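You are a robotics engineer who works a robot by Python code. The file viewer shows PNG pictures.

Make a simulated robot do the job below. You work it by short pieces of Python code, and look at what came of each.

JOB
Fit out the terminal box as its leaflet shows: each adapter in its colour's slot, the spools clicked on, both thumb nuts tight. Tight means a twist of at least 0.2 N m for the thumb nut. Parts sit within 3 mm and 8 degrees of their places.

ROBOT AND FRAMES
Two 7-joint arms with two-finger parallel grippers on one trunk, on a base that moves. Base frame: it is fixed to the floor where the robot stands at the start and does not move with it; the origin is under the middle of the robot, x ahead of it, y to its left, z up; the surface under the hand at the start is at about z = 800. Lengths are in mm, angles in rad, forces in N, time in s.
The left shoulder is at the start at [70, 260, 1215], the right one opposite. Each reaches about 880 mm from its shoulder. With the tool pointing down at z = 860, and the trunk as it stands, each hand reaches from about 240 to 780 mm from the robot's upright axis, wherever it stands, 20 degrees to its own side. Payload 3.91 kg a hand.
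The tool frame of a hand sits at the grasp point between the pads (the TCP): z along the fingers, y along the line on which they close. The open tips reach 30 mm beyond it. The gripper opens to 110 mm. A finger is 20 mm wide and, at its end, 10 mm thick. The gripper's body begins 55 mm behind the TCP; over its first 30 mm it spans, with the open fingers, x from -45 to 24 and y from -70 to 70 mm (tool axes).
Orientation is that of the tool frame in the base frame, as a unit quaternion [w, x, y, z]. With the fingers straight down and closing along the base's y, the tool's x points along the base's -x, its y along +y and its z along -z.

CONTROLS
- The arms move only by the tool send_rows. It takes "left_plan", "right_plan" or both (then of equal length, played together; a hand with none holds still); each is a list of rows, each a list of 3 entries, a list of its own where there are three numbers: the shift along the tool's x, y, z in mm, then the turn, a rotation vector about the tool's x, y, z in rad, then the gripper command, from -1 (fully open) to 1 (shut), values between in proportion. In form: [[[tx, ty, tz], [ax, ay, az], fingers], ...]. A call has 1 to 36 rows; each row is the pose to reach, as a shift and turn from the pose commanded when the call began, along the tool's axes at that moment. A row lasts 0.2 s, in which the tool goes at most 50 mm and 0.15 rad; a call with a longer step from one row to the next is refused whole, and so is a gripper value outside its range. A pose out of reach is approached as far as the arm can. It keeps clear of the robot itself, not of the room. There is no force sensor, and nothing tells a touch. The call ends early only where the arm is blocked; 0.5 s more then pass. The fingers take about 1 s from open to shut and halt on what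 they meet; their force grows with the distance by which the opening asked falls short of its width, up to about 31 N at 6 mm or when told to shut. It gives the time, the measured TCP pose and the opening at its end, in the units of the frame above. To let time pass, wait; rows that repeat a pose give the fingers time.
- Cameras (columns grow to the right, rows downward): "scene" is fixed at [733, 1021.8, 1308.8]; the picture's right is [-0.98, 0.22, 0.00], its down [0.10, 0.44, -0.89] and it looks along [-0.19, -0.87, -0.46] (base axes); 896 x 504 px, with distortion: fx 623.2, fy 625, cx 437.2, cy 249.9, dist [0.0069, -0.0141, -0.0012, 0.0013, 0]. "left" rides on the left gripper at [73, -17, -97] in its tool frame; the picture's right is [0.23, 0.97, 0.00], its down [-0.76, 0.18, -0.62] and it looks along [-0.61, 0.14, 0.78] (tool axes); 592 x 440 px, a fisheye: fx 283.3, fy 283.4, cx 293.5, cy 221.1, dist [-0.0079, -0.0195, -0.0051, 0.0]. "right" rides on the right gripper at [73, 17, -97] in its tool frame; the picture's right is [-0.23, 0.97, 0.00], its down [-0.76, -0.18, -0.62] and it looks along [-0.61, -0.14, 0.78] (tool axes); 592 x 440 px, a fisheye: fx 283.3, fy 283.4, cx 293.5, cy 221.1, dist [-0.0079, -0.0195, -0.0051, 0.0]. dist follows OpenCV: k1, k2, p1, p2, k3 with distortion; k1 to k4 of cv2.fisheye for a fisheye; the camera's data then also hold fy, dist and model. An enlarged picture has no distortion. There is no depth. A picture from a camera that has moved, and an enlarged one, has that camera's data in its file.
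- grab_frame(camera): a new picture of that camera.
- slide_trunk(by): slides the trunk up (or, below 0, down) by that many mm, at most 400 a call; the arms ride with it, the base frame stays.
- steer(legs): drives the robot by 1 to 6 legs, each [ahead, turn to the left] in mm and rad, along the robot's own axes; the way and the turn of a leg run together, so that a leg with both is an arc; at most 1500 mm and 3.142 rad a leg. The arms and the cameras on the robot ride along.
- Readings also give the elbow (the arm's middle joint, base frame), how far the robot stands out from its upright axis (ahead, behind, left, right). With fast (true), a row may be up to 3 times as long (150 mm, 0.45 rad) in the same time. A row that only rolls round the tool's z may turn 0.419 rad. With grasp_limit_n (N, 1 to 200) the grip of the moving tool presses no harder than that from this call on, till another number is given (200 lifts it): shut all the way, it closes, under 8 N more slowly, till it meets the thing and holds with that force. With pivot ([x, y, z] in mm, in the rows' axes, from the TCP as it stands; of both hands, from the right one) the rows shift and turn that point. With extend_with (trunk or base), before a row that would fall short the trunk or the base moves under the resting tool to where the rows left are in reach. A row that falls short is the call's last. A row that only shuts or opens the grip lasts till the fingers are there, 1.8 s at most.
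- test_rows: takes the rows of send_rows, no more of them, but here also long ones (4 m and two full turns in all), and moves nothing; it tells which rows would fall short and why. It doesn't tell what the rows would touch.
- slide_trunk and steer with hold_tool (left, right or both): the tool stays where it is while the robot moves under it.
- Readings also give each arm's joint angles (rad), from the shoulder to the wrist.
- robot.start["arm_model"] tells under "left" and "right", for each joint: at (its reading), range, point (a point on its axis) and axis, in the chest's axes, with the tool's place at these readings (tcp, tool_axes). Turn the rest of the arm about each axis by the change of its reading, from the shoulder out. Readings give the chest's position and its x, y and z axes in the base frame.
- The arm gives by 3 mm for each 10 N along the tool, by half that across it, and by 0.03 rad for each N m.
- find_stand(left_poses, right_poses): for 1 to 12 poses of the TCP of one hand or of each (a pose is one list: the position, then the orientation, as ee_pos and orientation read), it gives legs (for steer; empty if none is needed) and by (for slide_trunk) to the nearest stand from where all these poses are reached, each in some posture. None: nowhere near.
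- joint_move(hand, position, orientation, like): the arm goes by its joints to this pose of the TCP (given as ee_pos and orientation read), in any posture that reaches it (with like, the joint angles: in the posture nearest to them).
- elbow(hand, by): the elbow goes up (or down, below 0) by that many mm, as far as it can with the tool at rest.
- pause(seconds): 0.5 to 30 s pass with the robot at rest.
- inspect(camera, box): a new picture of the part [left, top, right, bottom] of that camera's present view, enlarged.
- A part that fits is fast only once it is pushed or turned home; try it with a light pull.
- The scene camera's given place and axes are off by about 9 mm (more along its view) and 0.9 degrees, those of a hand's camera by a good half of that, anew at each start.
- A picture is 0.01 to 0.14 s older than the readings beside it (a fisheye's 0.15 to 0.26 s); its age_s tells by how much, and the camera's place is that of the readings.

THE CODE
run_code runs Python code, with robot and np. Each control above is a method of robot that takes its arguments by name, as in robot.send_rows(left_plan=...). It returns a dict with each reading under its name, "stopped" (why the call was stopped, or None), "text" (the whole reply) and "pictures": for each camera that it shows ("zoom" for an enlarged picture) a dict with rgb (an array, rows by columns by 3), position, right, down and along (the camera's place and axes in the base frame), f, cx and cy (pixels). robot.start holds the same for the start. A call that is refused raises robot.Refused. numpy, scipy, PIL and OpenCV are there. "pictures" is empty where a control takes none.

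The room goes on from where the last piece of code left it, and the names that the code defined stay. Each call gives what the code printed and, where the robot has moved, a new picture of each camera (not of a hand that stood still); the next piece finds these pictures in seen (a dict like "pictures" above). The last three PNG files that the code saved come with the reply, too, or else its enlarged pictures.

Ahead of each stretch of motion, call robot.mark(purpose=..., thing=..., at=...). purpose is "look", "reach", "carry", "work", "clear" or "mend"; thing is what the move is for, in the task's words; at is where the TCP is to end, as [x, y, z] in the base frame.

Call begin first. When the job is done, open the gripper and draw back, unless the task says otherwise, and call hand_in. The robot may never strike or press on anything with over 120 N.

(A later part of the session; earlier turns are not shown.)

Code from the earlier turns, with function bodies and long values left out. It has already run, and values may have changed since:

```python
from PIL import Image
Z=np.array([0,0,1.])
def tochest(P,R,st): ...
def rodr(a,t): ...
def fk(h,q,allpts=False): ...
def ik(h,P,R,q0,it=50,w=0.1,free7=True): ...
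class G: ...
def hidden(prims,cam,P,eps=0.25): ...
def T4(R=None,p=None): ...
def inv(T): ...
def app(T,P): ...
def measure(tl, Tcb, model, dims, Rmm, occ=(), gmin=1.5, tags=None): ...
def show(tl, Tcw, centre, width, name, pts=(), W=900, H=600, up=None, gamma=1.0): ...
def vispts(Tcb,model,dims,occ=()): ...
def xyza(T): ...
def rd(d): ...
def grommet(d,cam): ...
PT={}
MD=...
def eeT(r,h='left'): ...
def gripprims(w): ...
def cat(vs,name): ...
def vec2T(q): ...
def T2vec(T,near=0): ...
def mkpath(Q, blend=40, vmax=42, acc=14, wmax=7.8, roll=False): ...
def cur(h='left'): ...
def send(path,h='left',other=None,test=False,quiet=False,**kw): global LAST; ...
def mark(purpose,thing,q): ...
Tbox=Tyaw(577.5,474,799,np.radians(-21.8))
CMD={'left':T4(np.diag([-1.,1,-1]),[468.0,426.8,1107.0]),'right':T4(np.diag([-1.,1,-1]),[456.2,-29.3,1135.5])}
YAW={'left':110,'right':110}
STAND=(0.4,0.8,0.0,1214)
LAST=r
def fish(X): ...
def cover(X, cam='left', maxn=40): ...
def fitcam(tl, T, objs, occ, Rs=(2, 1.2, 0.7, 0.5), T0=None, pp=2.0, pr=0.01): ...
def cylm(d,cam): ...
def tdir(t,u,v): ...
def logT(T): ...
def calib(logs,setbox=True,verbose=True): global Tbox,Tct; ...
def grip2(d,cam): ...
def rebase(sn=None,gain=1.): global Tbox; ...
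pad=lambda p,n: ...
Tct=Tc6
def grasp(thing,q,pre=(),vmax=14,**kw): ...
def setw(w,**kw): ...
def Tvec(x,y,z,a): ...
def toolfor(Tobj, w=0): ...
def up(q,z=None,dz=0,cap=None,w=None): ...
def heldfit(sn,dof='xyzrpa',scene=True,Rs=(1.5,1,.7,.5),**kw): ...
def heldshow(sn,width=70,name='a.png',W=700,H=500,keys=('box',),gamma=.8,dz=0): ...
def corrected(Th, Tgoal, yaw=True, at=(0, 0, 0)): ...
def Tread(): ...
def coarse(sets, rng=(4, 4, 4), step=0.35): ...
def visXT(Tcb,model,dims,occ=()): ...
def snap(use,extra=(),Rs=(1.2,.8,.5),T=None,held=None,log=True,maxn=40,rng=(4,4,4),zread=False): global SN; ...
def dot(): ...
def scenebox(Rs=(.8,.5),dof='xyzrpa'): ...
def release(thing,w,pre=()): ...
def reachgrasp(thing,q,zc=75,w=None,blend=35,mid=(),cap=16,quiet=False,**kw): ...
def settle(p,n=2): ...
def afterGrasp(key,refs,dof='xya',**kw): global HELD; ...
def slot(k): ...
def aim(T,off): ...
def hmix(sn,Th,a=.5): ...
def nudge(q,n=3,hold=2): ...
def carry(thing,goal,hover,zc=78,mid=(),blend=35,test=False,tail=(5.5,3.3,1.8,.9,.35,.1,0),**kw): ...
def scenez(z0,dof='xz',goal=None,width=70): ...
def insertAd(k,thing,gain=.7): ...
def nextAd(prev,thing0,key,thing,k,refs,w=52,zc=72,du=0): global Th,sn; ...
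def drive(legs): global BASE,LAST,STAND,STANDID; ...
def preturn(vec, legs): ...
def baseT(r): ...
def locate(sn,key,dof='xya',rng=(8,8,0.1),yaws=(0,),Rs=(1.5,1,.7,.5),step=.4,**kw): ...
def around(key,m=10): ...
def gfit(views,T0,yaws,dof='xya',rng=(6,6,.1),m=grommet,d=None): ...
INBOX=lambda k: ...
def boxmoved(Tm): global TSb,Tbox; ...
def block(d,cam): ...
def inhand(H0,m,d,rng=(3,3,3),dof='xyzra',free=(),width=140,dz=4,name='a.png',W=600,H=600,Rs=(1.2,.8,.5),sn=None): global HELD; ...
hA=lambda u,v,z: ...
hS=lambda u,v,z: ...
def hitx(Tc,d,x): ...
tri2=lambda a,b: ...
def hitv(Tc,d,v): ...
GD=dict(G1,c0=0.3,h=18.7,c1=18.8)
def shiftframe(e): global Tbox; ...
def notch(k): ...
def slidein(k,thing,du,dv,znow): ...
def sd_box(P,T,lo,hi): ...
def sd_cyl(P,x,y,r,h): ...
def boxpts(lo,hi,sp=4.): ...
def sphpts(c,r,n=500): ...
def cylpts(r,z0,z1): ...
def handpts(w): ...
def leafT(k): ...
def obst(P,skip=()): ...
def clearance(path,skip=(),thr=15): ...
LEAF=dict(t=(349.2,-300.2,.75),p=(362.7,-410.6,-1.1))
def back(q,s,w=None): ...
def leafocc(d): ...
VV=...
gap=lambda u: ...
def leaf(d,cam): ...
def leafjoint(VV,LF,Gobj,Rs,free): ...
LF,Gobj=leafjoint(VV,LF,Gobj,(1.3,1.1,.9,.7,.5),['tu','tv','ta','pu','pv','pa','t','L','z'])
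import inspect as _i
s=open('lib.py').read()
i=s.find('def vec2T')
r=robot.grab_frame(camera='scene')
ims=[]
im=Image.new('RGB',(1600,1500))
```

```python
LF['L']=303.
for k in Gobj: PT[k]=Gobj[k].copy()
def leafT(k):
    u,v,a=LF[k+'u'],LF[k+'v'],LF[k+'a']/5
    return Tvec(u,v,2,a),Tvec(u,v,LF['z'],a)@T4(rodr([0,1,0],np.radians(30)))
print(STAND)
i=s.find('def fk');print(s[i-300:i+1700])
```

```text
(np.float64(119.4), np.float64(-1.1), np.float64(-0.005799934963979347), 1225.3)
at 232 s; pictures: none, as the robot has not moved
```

```python
def armpts(vec,st,q0=(1.5,1.0,-2.0,1.5,-1.1,0,1.5)):
    T=Tbox@vec2T(vec);p,r=tochest(T[:3,3],T[:3,:3],st);q,err,mg=ik('left',p,r,q0,it=80)
    pts=fk('left',q,True)[2];Rz=rodr([0,0,1],st[2]);P=app(inv(Tbox),pts@Rz.T+[st[0],st[1],st[3]]);return q,err,mg,P
def armclear(P):
    seg=np.r_[np.linspace(P[3],P[4],40),np.linspace(P[4],P[5],15)];o=obst(seg);return {k:round(float(o[k].min()),1) for k in ('leaf_t','leaf_p','wall')}
for hd in (-25,-30,-35,-40,-45,-50):
    for zt in (1220,):
        st=(118.2,-1,np.radians(hd),zt)
        for vec in ([513,-355.4,200,89.8,-7,0,28],[511,-362.4,5,88.2,-7,0,28]):
            q,err,mg,P=armpts(vec,st);print(hd,zt,vec[2],'q',q,'err %.1f'%err,'elb',P[3].round(),'j5',P[4].round(),'j6',P[5].round(),armclear(P))
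```

```text
-25 1220 200 q [ 1.79  0.06 -2.57  0.46 -0.97  1.    2.31] err 78.3 elb [ 205. -372.  476.] j5 [ 435. -415.  464.] j6 [ 485. -373.  422.] {'leaf_t': 172.1, 'leaf_p': 162.1, 'wall': 67.8}
-25 1220 5 q [ 1.42  0.04 -2.57  0.27 -0.53  0.95  2.61] err 148.4 elb [ 200. -382.  338.] j5 [ 425. -405.  277.] j6 [ 484. -384.  232.] {'leaf_t': 85.3, 'leaf_p': 30.2, 'wall': 68.8}
-30 1220 200 q [ 1.81  0.25 -2.36  0.56 -1.23  0.68  2.1 ] err 0.0 elb [ 226. -348.  488.] j5 [ 454. -397.  475.] j6 [ 486. -355.  418.] {'leaf_t': 162.1, 'leaf_p': 164.0, 'wall': 66.7}
-30 1220 5 q [ 1.45  0.19 -2.41  0.38 -0.9   0.65  2.23] err 0.0 elb [ 226. -369.  351.] j5 [ 447. -398.  281.] j6 [ 484. -362.  223.] {'leaf_t': 63.5, 'leaf_p': 45.6, 'wall': 68.7}
-35 1220 200 q [ 1.85  0.47 -2.14  0.77 -1.32  0.42  2.12] err 0.0 elb [ 239. -309.  498.] j5 [ 461. -382.  487.] j6 [ 486. -355.  418.] {'leaf_t': 162.1, 'leaf_p': 164.0, 'wall': 66.7}
-35 1220 5 q [ 1.42  0.41 -1.85  0.49 -1.16  0.19  1.94] err 0.0 elb [ 246. -336.  356.] j5 [ 469. -375.  298.] j6 [ 484. -362.  223.] {'leaf_t': 63.5, 'leaf_p': 50.4, 'wall': 68.7}
-40 1220 200 q [ 1.89  0.66 -2.11  0.96 -1.33  0.33  2.19] err 0.0 elb [ 249. -282.  505.] j5 [ 463. -376.  489.] j6 [ 486. -355.  418.] {'leaf_t': 162.1, 'leaf_p': 164.0, 'wall': 66.8}
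-40 1220 5 q [ 1.4   0.64 -1.74  0.76 -1.18  0.04  2.02] err 0.0 elb [ 258. -296.  361.] j5 [ 473. -364.  300.] j6 [ 484. -362.  223.] {'leaf_t': 63.5, 'leaf_p': 51.2, 'wall': 68.7}
-45 1220 200 q [ 1.95  0.83 -2.11  1.1  -1.36  0.26  2.23] err 0.0 elb [ 257. -265.  505.] j5 [ 465. -371.  491.] j6 [ 486. -355.  418.] {'leaf_t': 162.1, 'leaf_p': 164.0, 'wall': 66.8}
-45 1220 5 q [ 1.39  0.82 -1.72  0.94 -1.17  0.    2.1 ] err 0.0 elb [ 267. -275.  366.] j5 [ 475. -362.  300.] j6 [ 484. -362.  223.] {'leaf_t': 63.4, 'leaf_p': 51.2, 'wall': 68.7}
-50 1220 200 q [ 2.    1.   -2.11  1.21 -1.4   0.2   2.25] err 0.0 elb [ 263. -253.  501.] j5 [ 467. -367.  493.] j6 [ 486. -355.  418.] {'leaf_t': 162.1, 'leaf_p': 164.0, 'wall': 66.8}
-50 1220 5 q [ 1.37  0.99 -1.69  1.07 -1.16 -0.03  2.14] err 0.0 elb [ 274. -263.  369.] j5 [ 476. -360.  300.] j6 [ 484. -362.  223.] {'leaf_t': 63.0, 'leaf_p': 51.2, 'wall': 68.7}
at 232 s; pictures: none, as the robot has not moved
```

```python
legs=[[0,float(np.radians(-39.5))]]
tgt=[345,-348,205,89.8,-7,0,28]
pre=preturn(tgt,legs);print(pre)
c=up(cur(),dz=1.5,w=26)
p=mkpath([c,up(back(c,0),dz=45),list(pre)],35)
print(len(p));print(p.round(1));send(p,test=True)
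print(clearance(p,thr=20))
print(STAND,np.degrees(STAND[2]))
```

```text
[ 42.28 -25.48 205.   129.3   -7.     0.    28.  ]
21
[[-82.9 -78.7  33.9   0.  -33.   -0.   26. ]
 [-82.5 -78.5  54.2   0.5 -32.9  -0.   26. ]
 [-77.4 -76.3  77.9   5.7 -31.9  -0.   26.1]
 [-70.2 -73.3  85.8  13.2 -30.3  -0.   26.2]
 [-62.9 -70.2  93.5  20.7 -28.8  -0.   26.3]
 [-55.6 -67.1 101.2  28.2 -27.3  -0.   26.4]
 [-48.4 -64.  108.9  35.7 -25.8  -0.   26.6]
 [-41.1 -60.9 116.6  43.2 -24.3  -0.   26.7]
 [-33.8 -57.8 124.3  50.7 -22.8  -0.   26.8]
 [-26.6 -54.7 132.   58.2 -21.3  -0.   26.9]
 [-19.3 -51.6 139.7  65.7 -19.8  -0.   27. ]
 [-12.  -48.6 147.4  73.2 -18.3  -0.   27.1]
 [ -4.7 -45.5 155.1  80.7 -16.8  -0.   27.2]
 [  2.5 -42.4 162.8  88.3 -15.3  -0.   27.4]
 [  9.8 -39.3 170.5  95.8 -13.7  -0.   27.5]
 [ 17.1 -36.2 178.2 103.3 -12.2  -0.   27.6]
 [ 24.3 -33.1 186.  110.8 -10.7  -0.   27.7]
 [ 31.6 -30.  193.7 118.3  -9.2  -0.   27.8]
 [ 37.5 -27.5 200.  124.4  -8.   -0.   27.9]
 [ 41.1 -26.  203.7 128.1  -7.2  -0.   28. ]
 [ 42.3 -25.5 205.  129.3  -7.    0.   28. ]]
21 rows; every row is in reach
{('fing', 'box'): (-13.5, 0)}
(np.float64(119.4), np.float64(-1.1), np.float64(-0.005799934963979347), 1225.3) -0.33231179488637774
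at 232 s; pictures: scene
```

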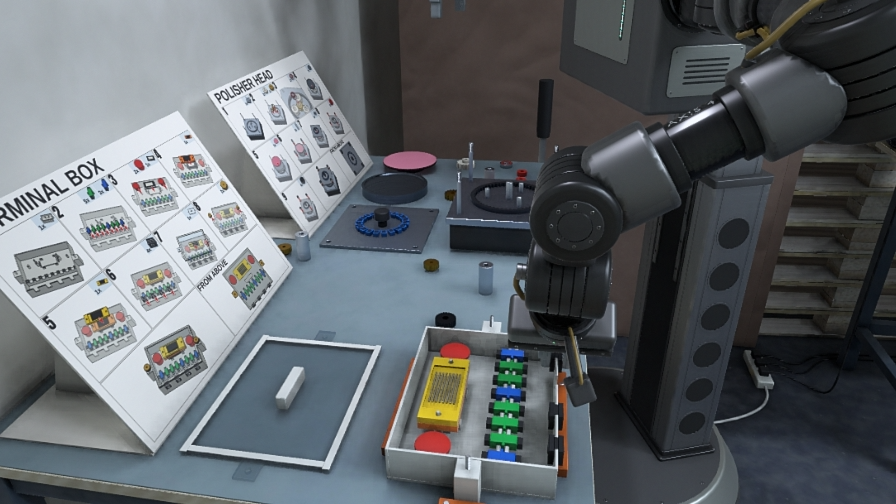

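```python
release('grommet',26,pre=[up(cur(),dz=1.5)]);PT['in_g4']=notch(4);MD['in_g4']=(grommet,GD)
c=cur();p=mkpath([c,up(c,dz=50),list(pre)],35)
mark('reach','grommet',[511,-362,5,88.2,-7,0,28]);r=send(p)
if not r['stopped']:
    r=drive(legs);print(cur())
```

```text
t 237.3 stop None | read [ 43.28 -25.28 204.   129.11  -6.78  -0.32] w 26.9 | read-cmd [ 0.99  0.2  -1.   -0.19  0.22 -0.32] | q [ 2.13  1.01 -2.15  1.94 -1.35  0.13  2.76] chest z 1228.4
base [118.3   -0.4    0.   -39.75] [117.7, 1.4, -0.695] [118.3, -0.4, 1229.3] None
t 239.9 stop None | read [ 345.65 -348.66  204.01   89.52   -6.93   -0.39] w 26.9 | read-cmd [ 2.28 -1.74 -0.99 -0.36  0.07 -0.39] | q [ 2.13  1.01 -2.15  1.94 -1.35  0.12  2.76] chest z 1229.3
[ 343.37 -346.93  205.     89.88   -7.      0.     28.  ]
at 240 s; pictures: scene, right, left
```

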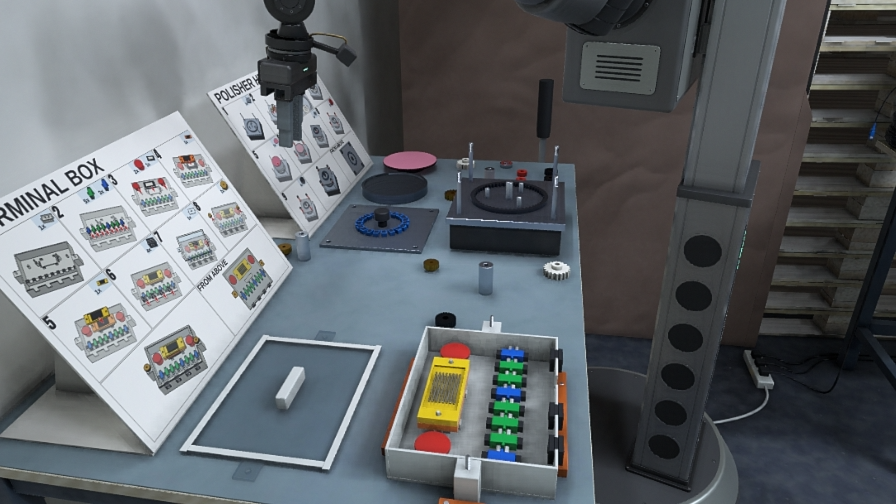

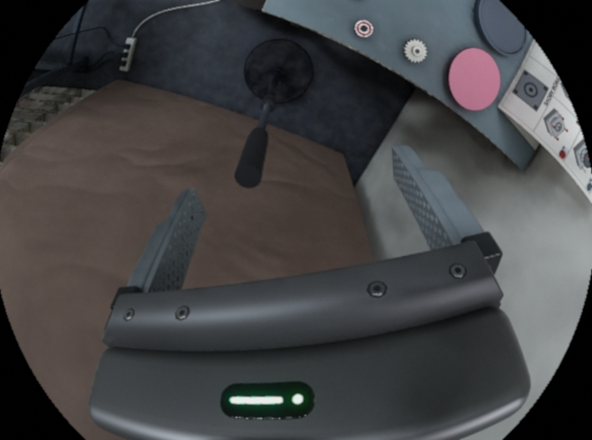

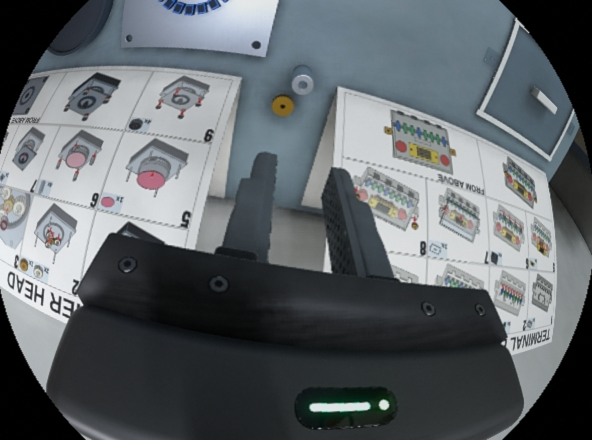

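```python
print({k:(type(v) if k in('tl',) else v) for k,v in VV[-1].items() if k not in ('tl','T','T0')})
def leafsnap(names=('nut2','spacer2','gr4'),Rs=(3,2,1.2,.7,.5),extra=()):
    global SN
    r=LAST;w=r['left_width'];Tc=CMD['left'].copy();T0=Tct@inv(eeT(r))@Tbox
    def occ(T): return [(T@To,pr) for To,pr in leafocc(LF)]+[(Tct,gripprims(w+1.5))]+[(T@PT[k],MD[k][0](MD[k][1],np.array([0,0,500.])).prims) for k in names]
    objs=[(np.eye(4),leaf,LF)]+[(PT[k],*MD[k]) for k in names]
    XT=[visXT(T0@To,m,d,occ(T0)) for To,m,d in objs];X=np.concatenate([x[0] for x in XT])
    tl=cover(np.concatenate([X]+[np.reshape(e,(-1,3)) for e in extra]),maxn=60)
    sh=coarse([(tl,X,np.concatenate([x[1] for x in XT]),T0[:3,:3])],(4,4,4))
    T=fitcam(tl,T0@T4(p=sh),objs,occ,Rs)
    SN=dict(tl=tl,T=T,T0=T0,w=w,occ=occ(T),cmd=Tc,r={k:v for k,v in r.items() if k!='pictures'},vec=T2vec(inv(T)@Tct,YAW['left']))
    print(len(tl),'tiles',fitcam.info,'seen',SN['vec'],'seen-cmd',SN['vec']-cur()[:6],'seen-read',SN['vec']-T2vec(inv(Tbox)@eeT(r),YAW['left']));return SN
sn=leafsnap()
show(sn['tl'],sn['T'],[420,-355,100],330,'a.png',[vispts(sn['T'],leaf,LF,sn['occ'])]+[vispts(sn['T']@PT[k],*MD[k],sn['occ']) for k in ('nut2','spacer2','gr4')],1300,1100,gamma=.8);dot()
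```

```text
{'w': None, 'pp': 0.3, 'pr': 0.0005, 'wt': 0.4}
12 tiles n 565/595 med 0.032 inl 0.97 seen [ 344.67 -345.51  204.23   89.43   -6.69   -0.13] seen-cmd [ 1.31  1.42 -0.77 -0.44  0.31 -0.13] seen-read [-0.97  3.16  0.22 -0.09  0.24  0.26]
at 240 s; pictures: a.png, z.png
```

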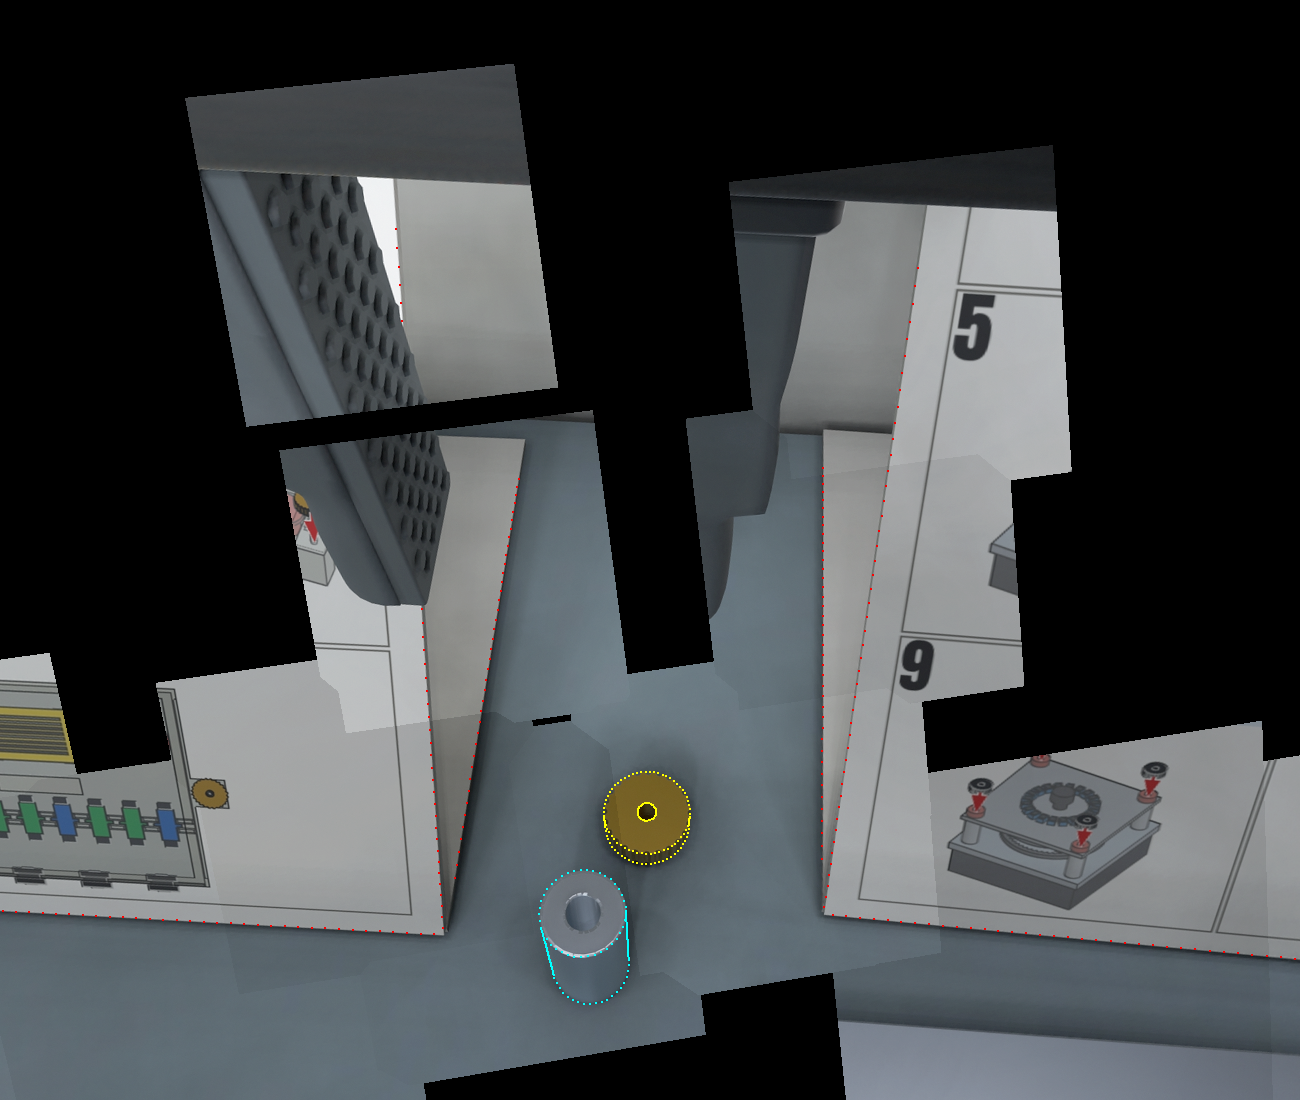

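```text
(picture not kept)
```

```python
VV.append(dict(tl=sn['tl'],T=sn['T'],T0=sn['T'].copy(),w=sn['w'],pp=2.,pr=.01))
G4=np.array([[u,v,0] for u in (500,530,560,590) for v in np.arange(-400,-300,15)])
tl=cover(app(sn['T'],G4))
ln=[app(sn['T'],np.array([[u,v,0] for v in np.arange(-420,-290,3.)])) for u in (540,550,560)]
show(tl,sn['T'],[540,-355,0],150,'a.png',ln+[vispts(sn['T']@PT['gr4'],*MD['gr4'])],1100,700,gamma=.8);dot()
```

```text
at 240 s; pictures: a.png, z.png
```

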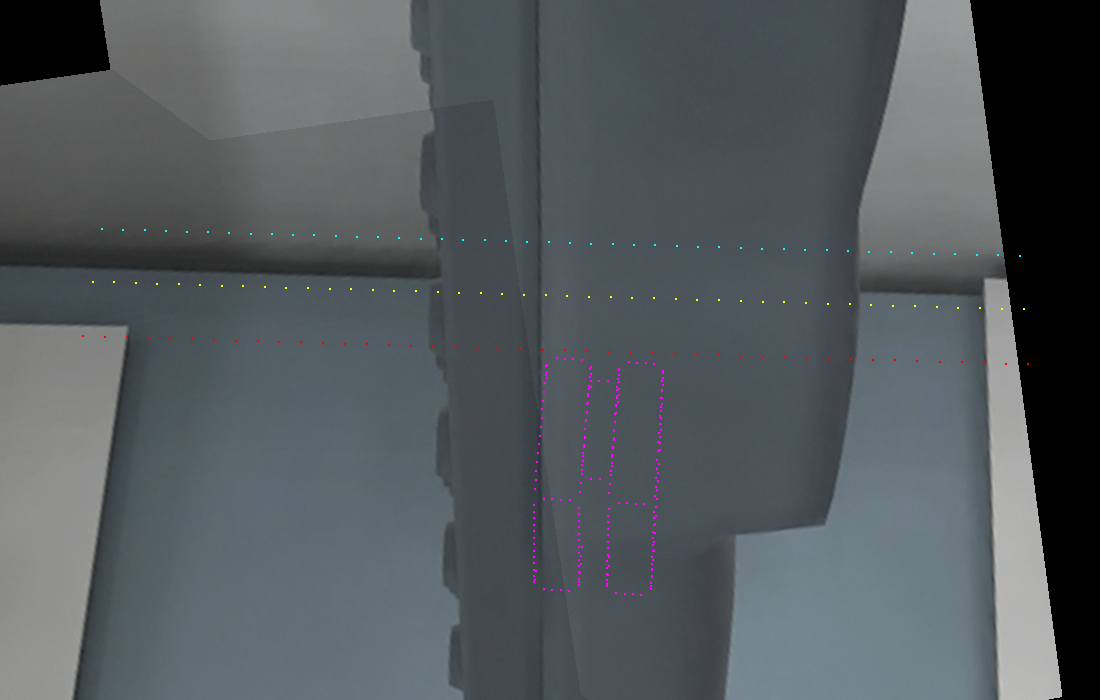

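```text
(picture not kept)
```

```python
q=[510,-356.6,198,89.8,-7.2,0.1,28]
c=cur();p=mkpath([c,back(q,0)+[-8,0,0,0,0,0,0]],35,36,12)
p=np.r_[p[:-1],[np.array(q)-[t,0,0,0,0,0,0] for t in (8,5,2.8,1.3,.5,.1,0,0,0)]]
print(clearance(p+[1.3,1.4,-.8,0,0,0,0],thr=30));send(p,test=True)
mark('reach','grommet',[511,-362,5,88.2,-7,0,28]);r=send(p)
sn=leafsnap()
show(sn['tl'],sn['T'],[490,-355,200],260,'a.png',[vispts(sn['T'],leaf,LF,sn['occ'])]+[vispts(sn['T']@PT[k],*MD[k],sn['occ']) for k in ('nut2','spacer2','gr4')],1300,1100,gamma=.8);dot()
```

```text
{('fing', 'leaf_t'): (27.0, 5), ('body', 'leaf_t'): (14.4, 15), ('body', 'leaf_p'): (16.5, 12), ('motor', 'wall'): (9.2, 13), ('wrist', 'wall'): (15.3, 13), ('fing', 'leaf_p'): (28.9, 15), ('ring', 'wall'): (23.1, 13), ('body', 'wall'): (27.9, 13)}
16 rows; every row is in reach
t 243.8 stop None | read [ 512.42 -359.76  196.22   89.53   -7.09   -0.19] w 26.9 | read-cmd [ 2.42 -3.16 -1.78 -0.27  0.11 -0.29] | q [ 1.92  0.64 -2.23  1.01 -1.23  0.39  2.26] chest z 1227.4
16 tiles n 478/920 med 0.023 inl 0.96 seen [ 510.75 -356.41  196.79   89.4    -6.87   -0.16] seen-cmd [ 0.75  0.19 -1.21 -0.4   0.33 -0.26] seen-read [-1.68  3.35  0.58 -0.13  0.22  0.02]
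at 244 s; pictures: scene, left, a.png, z.png
```

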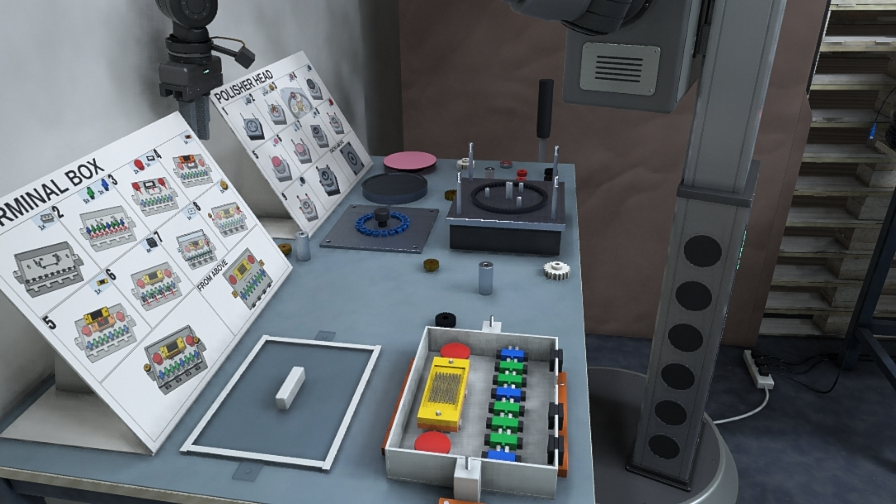

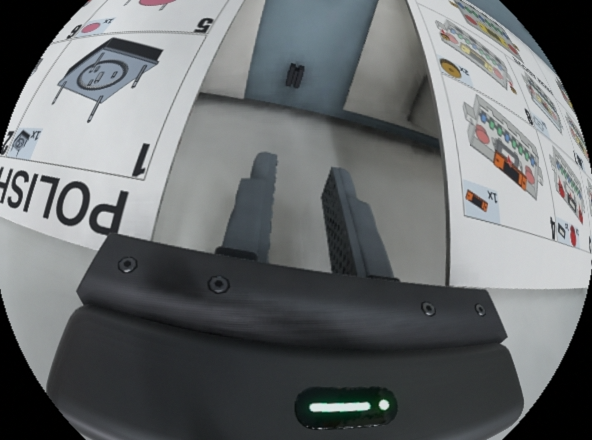

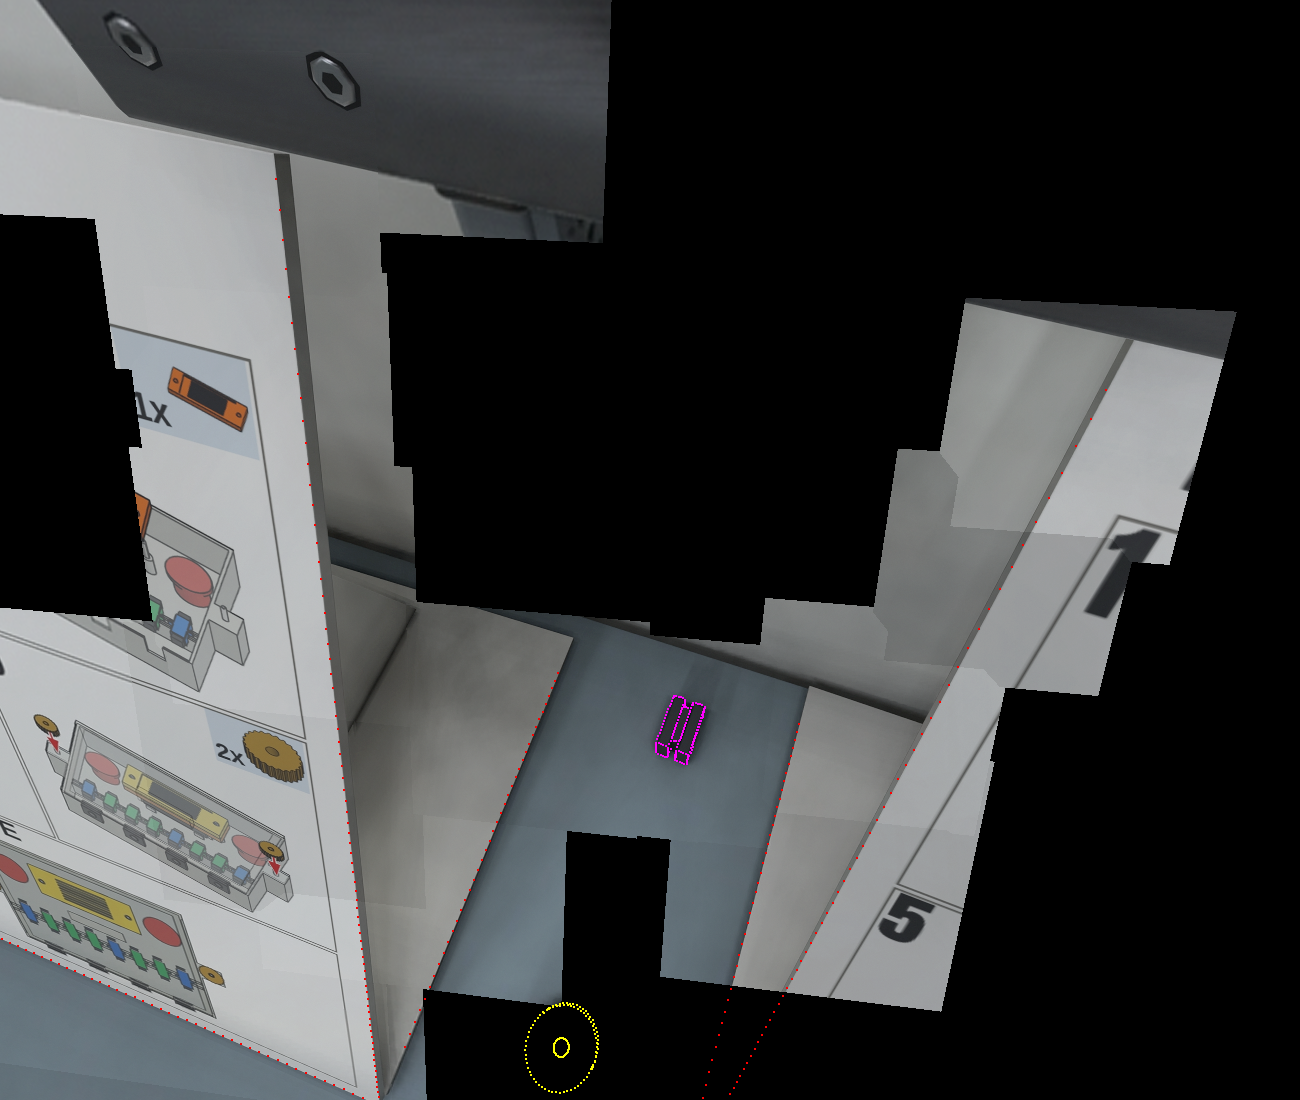

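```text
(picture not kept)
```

```python
def leaf(d,cam):
    g=G('leaf5',cam,4.)
    for k,s in (('t',1),('p',-1)):
        u,v,a,t=d[k+'u'],d[k+'v'],np.radians(d[k+'a']/5),np.radians(d['t']/5)
        e=np.array([np.cos(a),np.sin(a),0]);n=np.array([-np.sin(a),np.cos(a),0])*s;w=e*np.sin(t)+Z*np.cos(t);m=e*np.cos(t)-Z*np.sin(t);o=np.array([u,v,d['z']])
        g.tag=k;g.line(o,o+w*300);g.line(o,o+n*(410 if k=='t' else 200));g.line(o+w*d['L'],o+w*d['L']+n*150)
        b0=np.array([u,v,0.]);g.line(b0+e*15+Z*d['ph'],b0+e*175+Z*d['ph'])
        g.tag=k+'b';g.line(o+m*d['th']+w*20,o+m*d['th']+w*300)
    return g
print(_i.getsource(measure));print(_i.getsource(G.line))
LF['th']=3.
def leafocc(d):
    out=[]
    for k,(y0,y1) in (('t',(.15,420)),('p',(-420,-.15))):
        Tl=Tvec(d[k+'u'],d[k+'v'],d['z'],d[k+'a']/5)@T4(rodr([0,1,0],np.radians(d['t']/5)));out.append((Tl,[('b',np.array([.3,y0,2]),np.array([d['th']-.3,y1,300]))]*3))
    return out
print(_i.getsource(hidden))
ims=[]
for P in ([490,-298,250],[450,-299,180],[495,-413,240],[455,-412,170]):
    tl=cover(app(sn['T'],np.array(P)+np.array([[a,b,0] for a in (-12,12) for b in (-12,12)])))
    ims.append(show(tl,sn['T'],P,26,None,[vispts(sn['T'],leaf,LF)],450,450,gamma=.8))
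cat(ims,'a.png');dot()
```

```text
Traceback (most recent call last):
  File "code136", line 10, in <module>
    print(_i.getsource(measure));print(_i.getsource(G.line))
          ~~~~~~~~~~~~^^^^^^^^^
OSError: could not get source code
at 244 s; pictures: none, as the robot has not moved
```

```python
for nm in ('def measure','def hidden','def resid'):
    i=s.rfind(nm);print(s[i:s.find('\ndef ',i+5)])
LF['th']=3.
def leafocc(d):
    out=[]
    for k,(y0,y1) in (('t',(.15,420)),('p',(-420,-.15))):
        Tl=Tvec(d[k+'u'],d[k+'v'],d['z'],d[k+'a']/5)@T4(rodr([0,1,0],np.radians(d['t']/5)));out.append((Tl,[('b',np.array([.3,y0,2]),np.array([d['th']-.3,y1,300]))]*3))
    return out
ims=[]
for P in ([490,-298,250],[450,-299,180],[495,-413,240],[455,-412,170]):
    tl=cover(app(sn['T'],np.array(P)+np.array([[a,b,0] for a in (-12,12) for b in (-12,12)])))
    ims.append(show(tl,sn['T'],P,26,None,[vispts(sn['T'],leaf,LF)],450,450,gamma=.8))
cat(ims,'a.png');dot()
```

```text
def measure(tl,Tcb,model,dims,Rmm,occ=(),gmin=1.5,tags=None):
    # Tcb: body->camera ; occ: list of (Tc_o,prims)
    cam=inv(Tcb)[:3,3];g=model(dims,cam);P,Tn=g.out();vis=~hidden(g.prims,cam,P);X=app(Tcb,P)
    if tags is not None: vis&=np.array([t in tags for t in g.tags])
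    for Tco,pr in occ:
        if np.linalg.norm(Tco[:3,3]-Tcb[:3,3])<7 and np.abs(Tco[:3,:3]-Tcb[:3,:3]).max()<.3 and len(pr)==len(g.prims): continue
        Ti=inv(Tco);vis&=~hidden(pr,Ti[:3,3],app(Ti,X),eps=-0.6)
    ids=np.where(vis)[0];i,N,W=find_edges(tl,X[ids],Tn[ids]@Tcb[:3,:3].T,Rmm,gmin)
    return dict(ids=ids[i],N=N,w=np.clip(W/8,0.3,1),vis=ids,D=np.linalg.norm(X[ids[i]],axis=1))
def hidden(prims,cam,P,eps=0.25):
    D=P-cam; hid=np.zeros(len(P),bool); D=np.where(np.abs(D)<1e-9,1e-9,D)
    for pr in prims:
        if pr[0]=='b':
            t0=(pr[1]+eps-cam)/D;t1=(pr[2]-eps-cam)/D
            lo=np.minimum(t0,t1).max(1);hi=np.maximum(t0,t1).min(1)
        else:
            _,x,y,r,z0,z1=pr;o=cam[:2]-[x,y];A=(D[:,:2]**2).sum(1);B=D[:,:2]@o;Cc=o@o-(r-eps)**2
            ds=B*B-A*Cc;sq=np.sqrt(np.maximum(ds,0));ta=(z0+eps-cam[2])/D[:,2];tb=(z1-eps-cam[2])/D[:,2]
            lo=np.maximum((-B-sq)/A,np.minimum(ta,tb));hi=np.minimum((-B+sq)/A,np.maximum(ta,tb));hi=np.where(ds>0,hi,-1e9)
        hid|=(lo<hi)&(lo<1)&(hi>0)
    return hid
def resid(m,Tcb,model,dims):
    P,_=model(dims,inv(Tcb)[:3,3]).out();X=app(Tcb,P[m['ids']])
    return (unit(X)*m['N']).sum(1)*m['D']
at 244 s; pictures: a.png, z.png
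```

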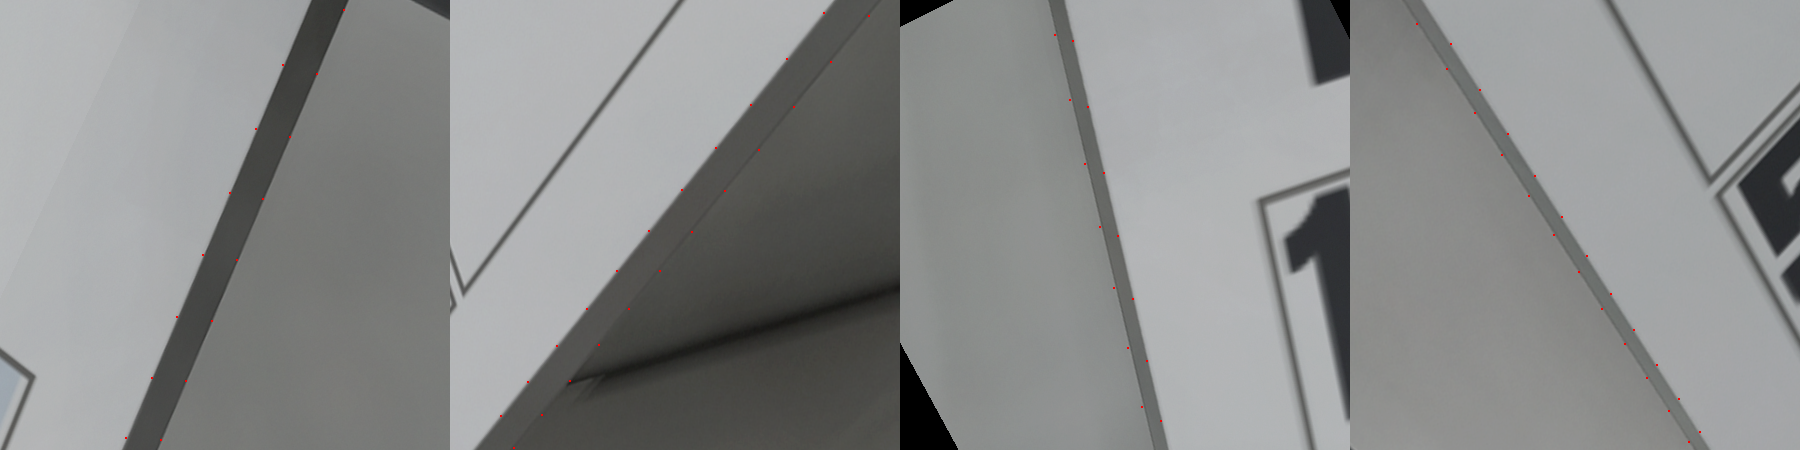

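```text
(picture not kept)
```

```python
LF['th']=2.8
sn=leafsnap(Rs=(.8,.5))
VV.append(dict(tl=sn['tl'],T=sn['T'],T0=sn['T'].copy(),w=sn['w'],pp=2.,pr=.01))
LF,Gobj=leafjoint(VV,LF,Gobj,(.8,.5,.4),['tu','tv','ta','pu','pv','pa','t','z','th','L'])
print(rd(LF));print({k:xyza(T) for k,T in Gobj.items()})
for u in (470,480,500,510): g=gap(u);print(u,np.round(g,2),round(g[0]-g[1],2),round(np.mean(g),2))
for v in VV[-2:]: print(T2vec(inv(v['T'])@Tct,90))
# housing corners
HB=G('hb',np.array([73,-17,-97.]),1.5)
for y in (-55.4,55.4): HB.line((24.5,y,-55.5),(24.5,y,-103))
HB.line((24.5,-55.4,-55.5),(24.5,55.4,-55.5));PB=HB.out()[0]
ims=[]
for P in ([24.5,55.4,-62],[24.5,-55.4,-62],[24.5,55.4,-85],[24.5,-55.4,-85]):
    tl=cover(app(Tct,np.array(P)+np.array([[0,a,b] for a in (-12,0,12) for b in (-14,0,14)])))
    ims.append(show(tl,Tct,P,36,None,[app(Tct,PB)],450,550,up=[0,0,-1],gamma=.55))
cat(ims,'a.png');dot()
```

```text
16 tiles n 363/772 med 0.026 inl 0.95 seen [ 510.29 -356.46  196.97   89.4    -7.01   -0.18] seen-cmd [ 0.29  0.14 -1.03 -0.4   0.19 -0.28] seen-read [-2.14  3.3   0.75 -0.13  0.08  0.01]
[85, 31, 129, 94, 65, 233, 162] med [0.02, 0.06, 0.02, 0.01, 0.01, 0.02, 0.01]
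{'tu': 347.74, 'tv': -300.06, 'ta': 4.48, 'pu': 361.15, 'pv': -409.44, 'pa': -7.08, 't': 149.83, 'L': 303.0, 'z': 5.15, 'ph': 2.2, 'th': 2.8}
{'spacer2': array([ 343.96, -342.87,    0.  ,    0.  ]), 'nut2': array([ 385.56, -356.19,    0.  ,    0.  ]), 'gr4': array([ 510.99, -362.22,    0.  ,   88.19])}
470 [-298.15 -412.13] 113.98 -355.14
480 [-297.99 -412.37] 114.38 -355.18
500 [-297.68 -412.87] 115.19 -355.27
510 [-297.52 -413.12] 115.59 -355.32
[ 344.78 -344.97  204.4    89.39   -6.65   -0.07]
[ 511.07 -356.15  197.11   89.39   -6.81   -0.14]
at 244 s; pictures: a.png, z.png
```

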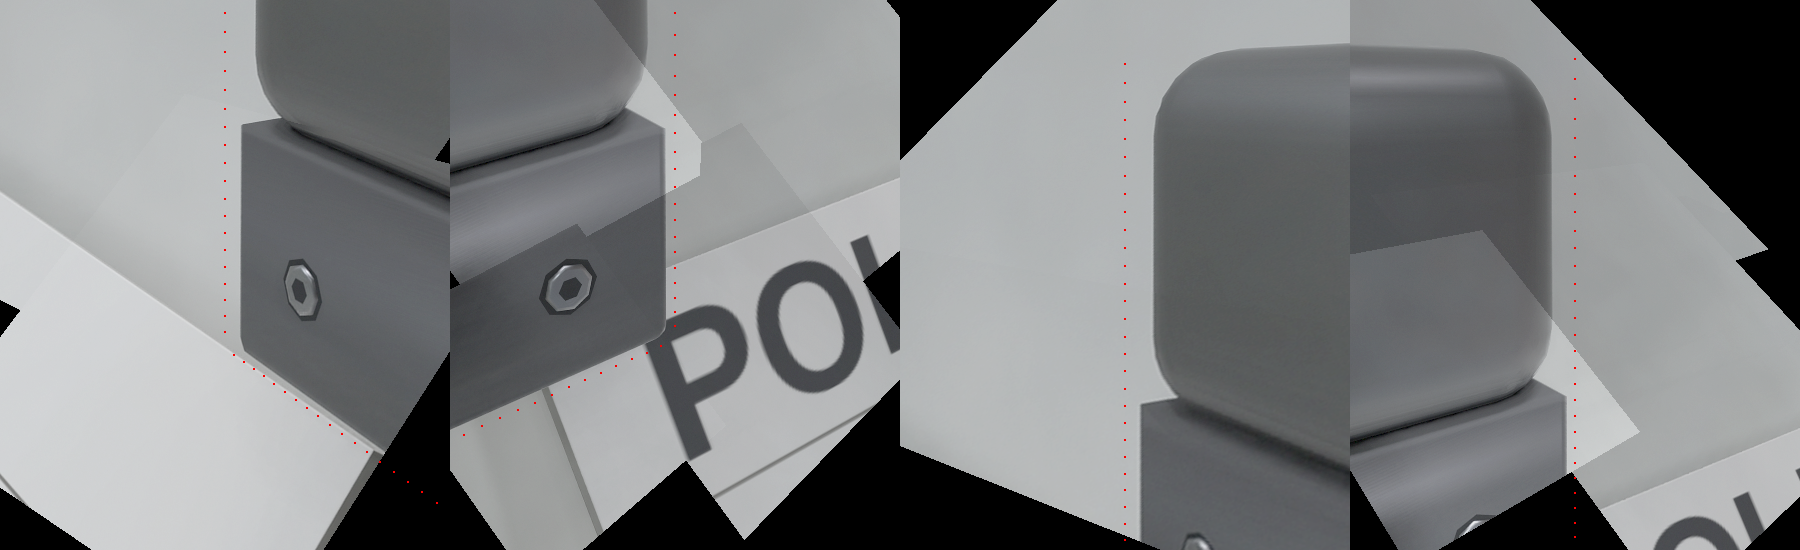

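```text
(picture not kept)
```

```python
for k in Gobj: PT[k]=Gobj[k].copy()
BP=boxpts((-24,-55.4,-103),(24,55.4,-55.5),1.5)
def sideclear(vec,future=True):
    P=app(vec2T(np.array(vec[:6].tolist()+[0] if isinstance(vec,np.ndarray) else list(vec[:6])+[0])),BP);o=[]
    for k,sg in (('t',-1),('p',1)):
        Tb,Tl=leafT(k);X=app(inv(Tl),P);Xb=app(inv(Tb),P)
        m=(Xb[:,0]<303*.5+3)&((X[:,0]<3.2) if future=='down' or future is True else (X[:,0]>-.5))
        o.append(float((sg*X[m,1]).min()) if m.any() else 99.)
    return np.round(o,2)
v0=T2vec(inv(VV[-1]['T'])@Tct,90);print(v0,sideclear(v0))
for dv,dy in ((.8,0),(.9,.3),(.9,.4)): print(dv,dy,sideclear(v0+[1,dv,0,dy,0,0]))
q=cur()+[1.0,.8,0,.25,0,0,0]
def down(q,z0,z1,step=4.,tail=(2.2,1,.3,0,0),lat=3):
    c=cur();sg=np.sign(z1-z0);L=abs(z1-z0)-tail[0];d=[];x=0;v=1.
    while x<L-1e-6:
        v=min(v*1.9,step);x+=v;d.append(x)
    d=np.array(d)*L/d[-1];zs=np.r_[z0+sg*d,[z1-sg*t for t in tail]];P=[]
    for i,z in enumerate(zs):
        f=min(1,(i+1)/lat);f=(1-np.cos(np.pi*f))/2;p=c+f*(np.array(q)-c);p[2]=z;P.append(p)
    return np.array(P)
p=down(q,cur()[2],185.5,3.5);print(p[:,2])
mark('reach','grommet',[511,-362,5,88.2,-7,0,28]);r=send(p)
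sn=leafsnap(names=('gr4',),Rs=(1,.7,.5));print(sideclear(sn['vec']));dot()
```

```text
[ 511.07 -356.15  197.11   89.39   -6.81   -0.14] [2.55 0.69]
0.8 0 [1.77 1.51]
0.9 0.3 [1.86 1.41]
0.9 0.4 [1.92 1.34]
[196.42 193.51 190.61 187.7  187.7  186.5  185.8  185.5  185.5 ]
t 245.7 stop None | read [ 512.47 -357.64  185.72   89.53   -7.07   -0.3 ] w 26.9 | read-cmd [ 1.47 -1.84  0.22 -0.52  0.13 -0.4 ] | q [ 1.9   0.65 -2.23  1.02 -1.22  0.37  2.27] chest z 1227.4
16 tiles n 363/491 med 0.022 inl 0.94 seen [ 514.02 -355.4   184.81   89.45   -6.58    0.03] seen-cmd [ 3.02  0.4  -0.69 -0.6   0.62 -0.07] seen-read [ 1.54  2.24 -0.91 -0.07  0.49  0.33]
[1.5  1.88]
at 246 s; pictures: scene, left, z.png
```

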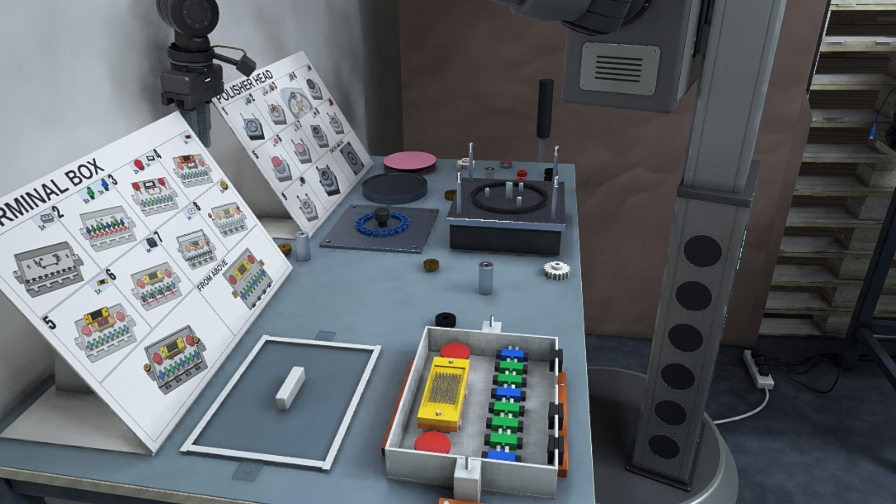

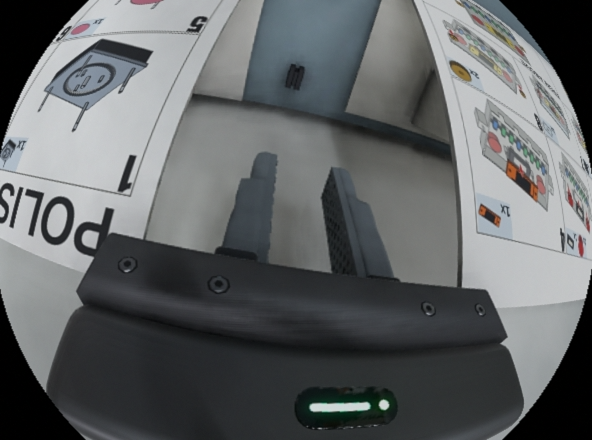

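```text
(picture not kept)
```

```python
def down(q,z0,z1,step=4.,tail=(2.2,1,.3,0,0),lat=3):
    c=cur();sg=np.sign(z1-z0);L=abs(z1-z0)-tail[0];d=[];x=0;v=1.
    while x<L-1e-6:
        v=min(v*1.9,step);x+=v;d.append(x)
    d=np.array(d)*L/d[-1];zs=np.r_[z0+sg*d,[z1-sg*t for t in tail[1:]]];P=[]
    for i,z in enumerate(zs):
        f=min(1,(i+1)/lat);f=(1-np.cos(np.pi*f))/2;p=c+f*(np.array(q)-c);p[2]=z;P.append(p)
    return np.array(P)
q=cur()+[-.4,-.1,0,0,0,0,0]
p=down(q,cur()[2],168,3.2);print(p[:,2])
r=send(p)
sn=leafsnap(names=('gr4',),Rs=(1,.7,.5));print(sideclear(sn['vec']))
z=robot.inspect(camera='scene',box=[130,30,280,150])['pictures']['zoom']['rgb'];Image.fromarray(z).save('a.png');dot()
```

```text
[183.88 181.14 178.41 175.67 172.94 170.2  169.   168.3  168.   168.  ]
t 247.8 stop None | read [ 512.67 -358.43  167.32   89.53   -7.07   -0.3 ] w 26.9 | read-cmd [ 2.07 -2.53 -0.68 -0.52  0.13 -0.4 ] | q [ 1.87  0.65 -2.21  1.02 -1.19  0.35  2.28] chest z 1227.4
17 tiles n 352/485 med 0.030 inl 0.98 seen [ 512.69 -356.7   167.4    89.37   -6.62   -0.2 ] seen-cmd [ 2.09 -0.8  -0.6  -0.68  0.58 -0.3 ] seen-read [ 0.02  1.72  0.08 -0.16  0.45  0.1 ]
[3.23 0.07]
at 248 s; pictures: scene, left, a.png, z.png
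```

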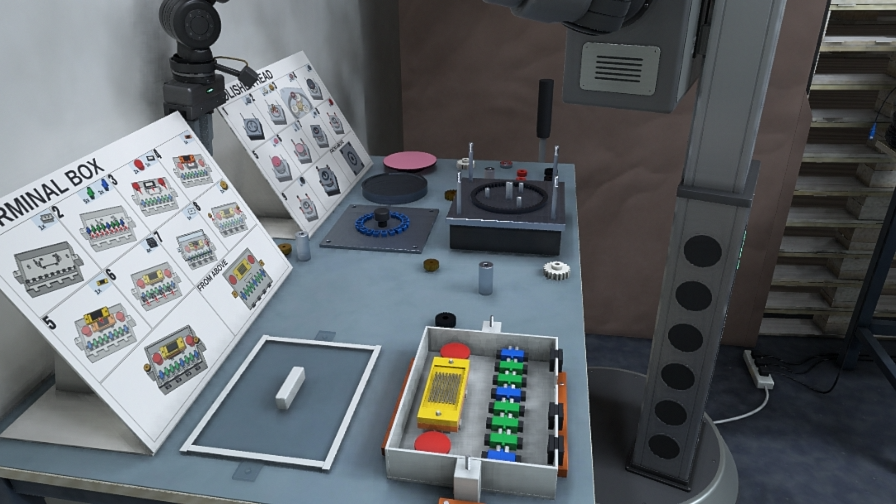

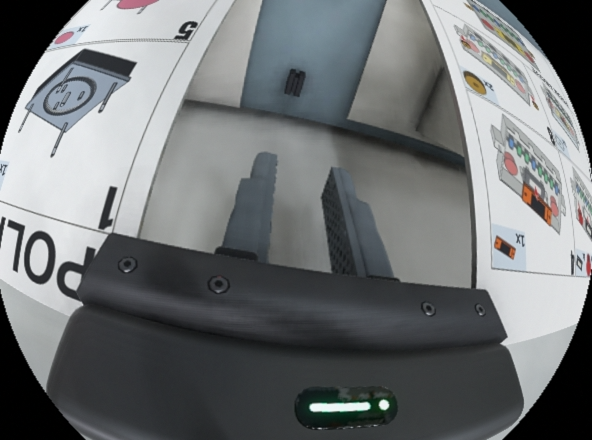

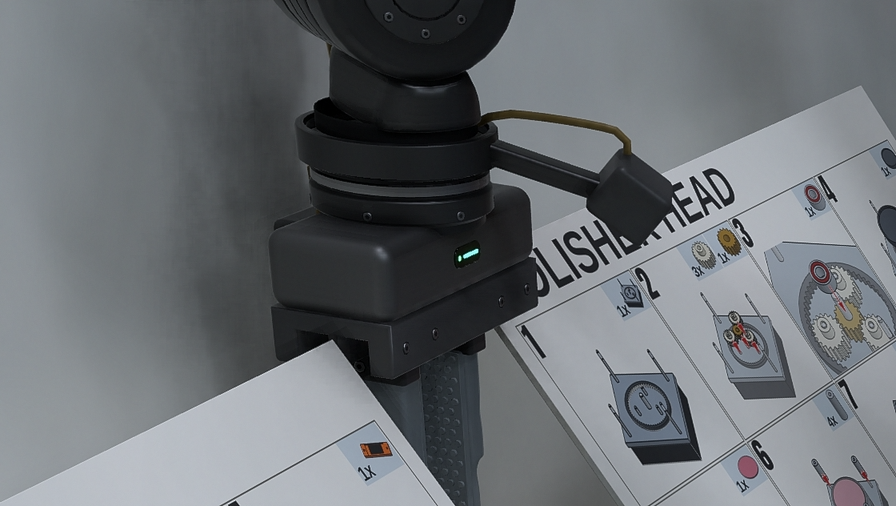

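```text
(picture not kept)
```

```python
q=cur()+[0,1.2,0,0,0,0,0]
p=down(q,cur()[2],147,3.2,lat=2);print(p[:,2])
r=send(p)
sn=leafsnap(names=('gr4',),Rs=(1,.7,.5));print(sideclear(sn['vec']))
def cornershow(sn,zs=-62):
    ims=[]
    for P in ([24.5,55.4,zs],[24.5,-55.4,zs]):
        tl=cover(app(Tct,np.array(P)+np.array([[0,a,b] for a in (-16,0,16) for b in (-18,0,18)])))
        ims.append(show(tl,Tct,P,40,None,[vispts(sn['T'],leaf,LF)],500,550,up=[0,0,-1],gamma=.6))
    cat(ims,'a.png');dot()
cornershow(sn)
```

```text
[166.31 163.46 160.6  157.75 154.9  152.05 149.2  148.   147.3  147.   147.  ]
t 250.1 stop None | read [ 513.61 -357.53  145.92   89.53   -7.07   -0.3 ] w 26.9 | read-cmd [ 3.01 -2.83 -1.08 -0.52  0.13 -0.4 ] | q [ 1.82  0.66 -2.2   1.02 -1.16  0.33  2.28] chest z 1227.4
18 tiles n 342/484 med 0.036 inl 0.96 seen [ 513.26 -354.83  146.48   89.45   -6.52   -0.01] seen-cmd [ 2.66 -0.13 -0.52 -0.6   0.68 -0.11] seen-read [-0.35  2.7   0.57 -0.07  0.55  0.29]
[1.   2.35]
at 250 s; pictures: scene, left, a.png, z.png
```

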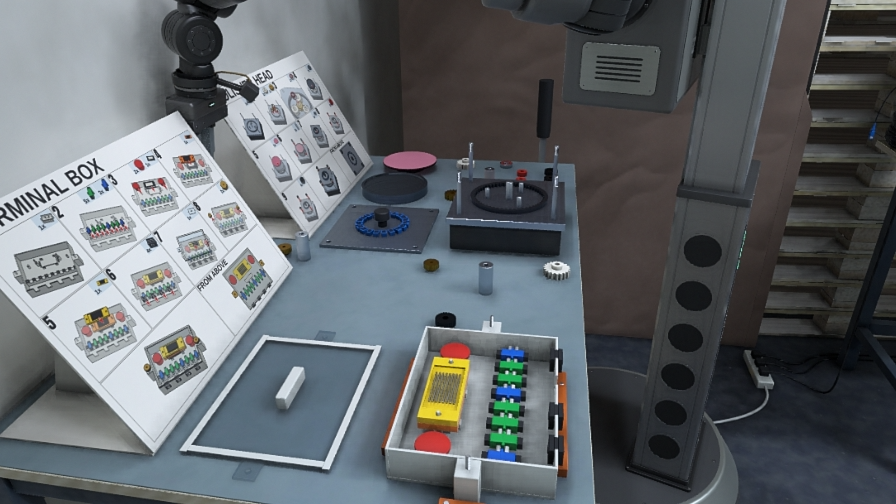

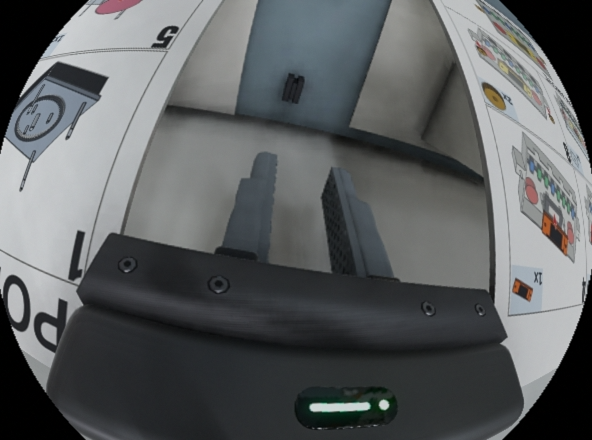

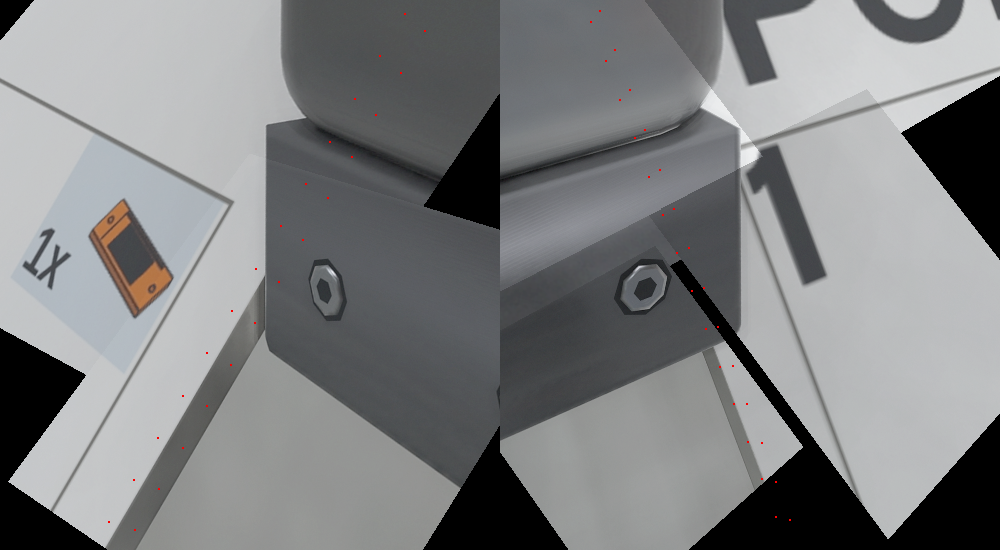

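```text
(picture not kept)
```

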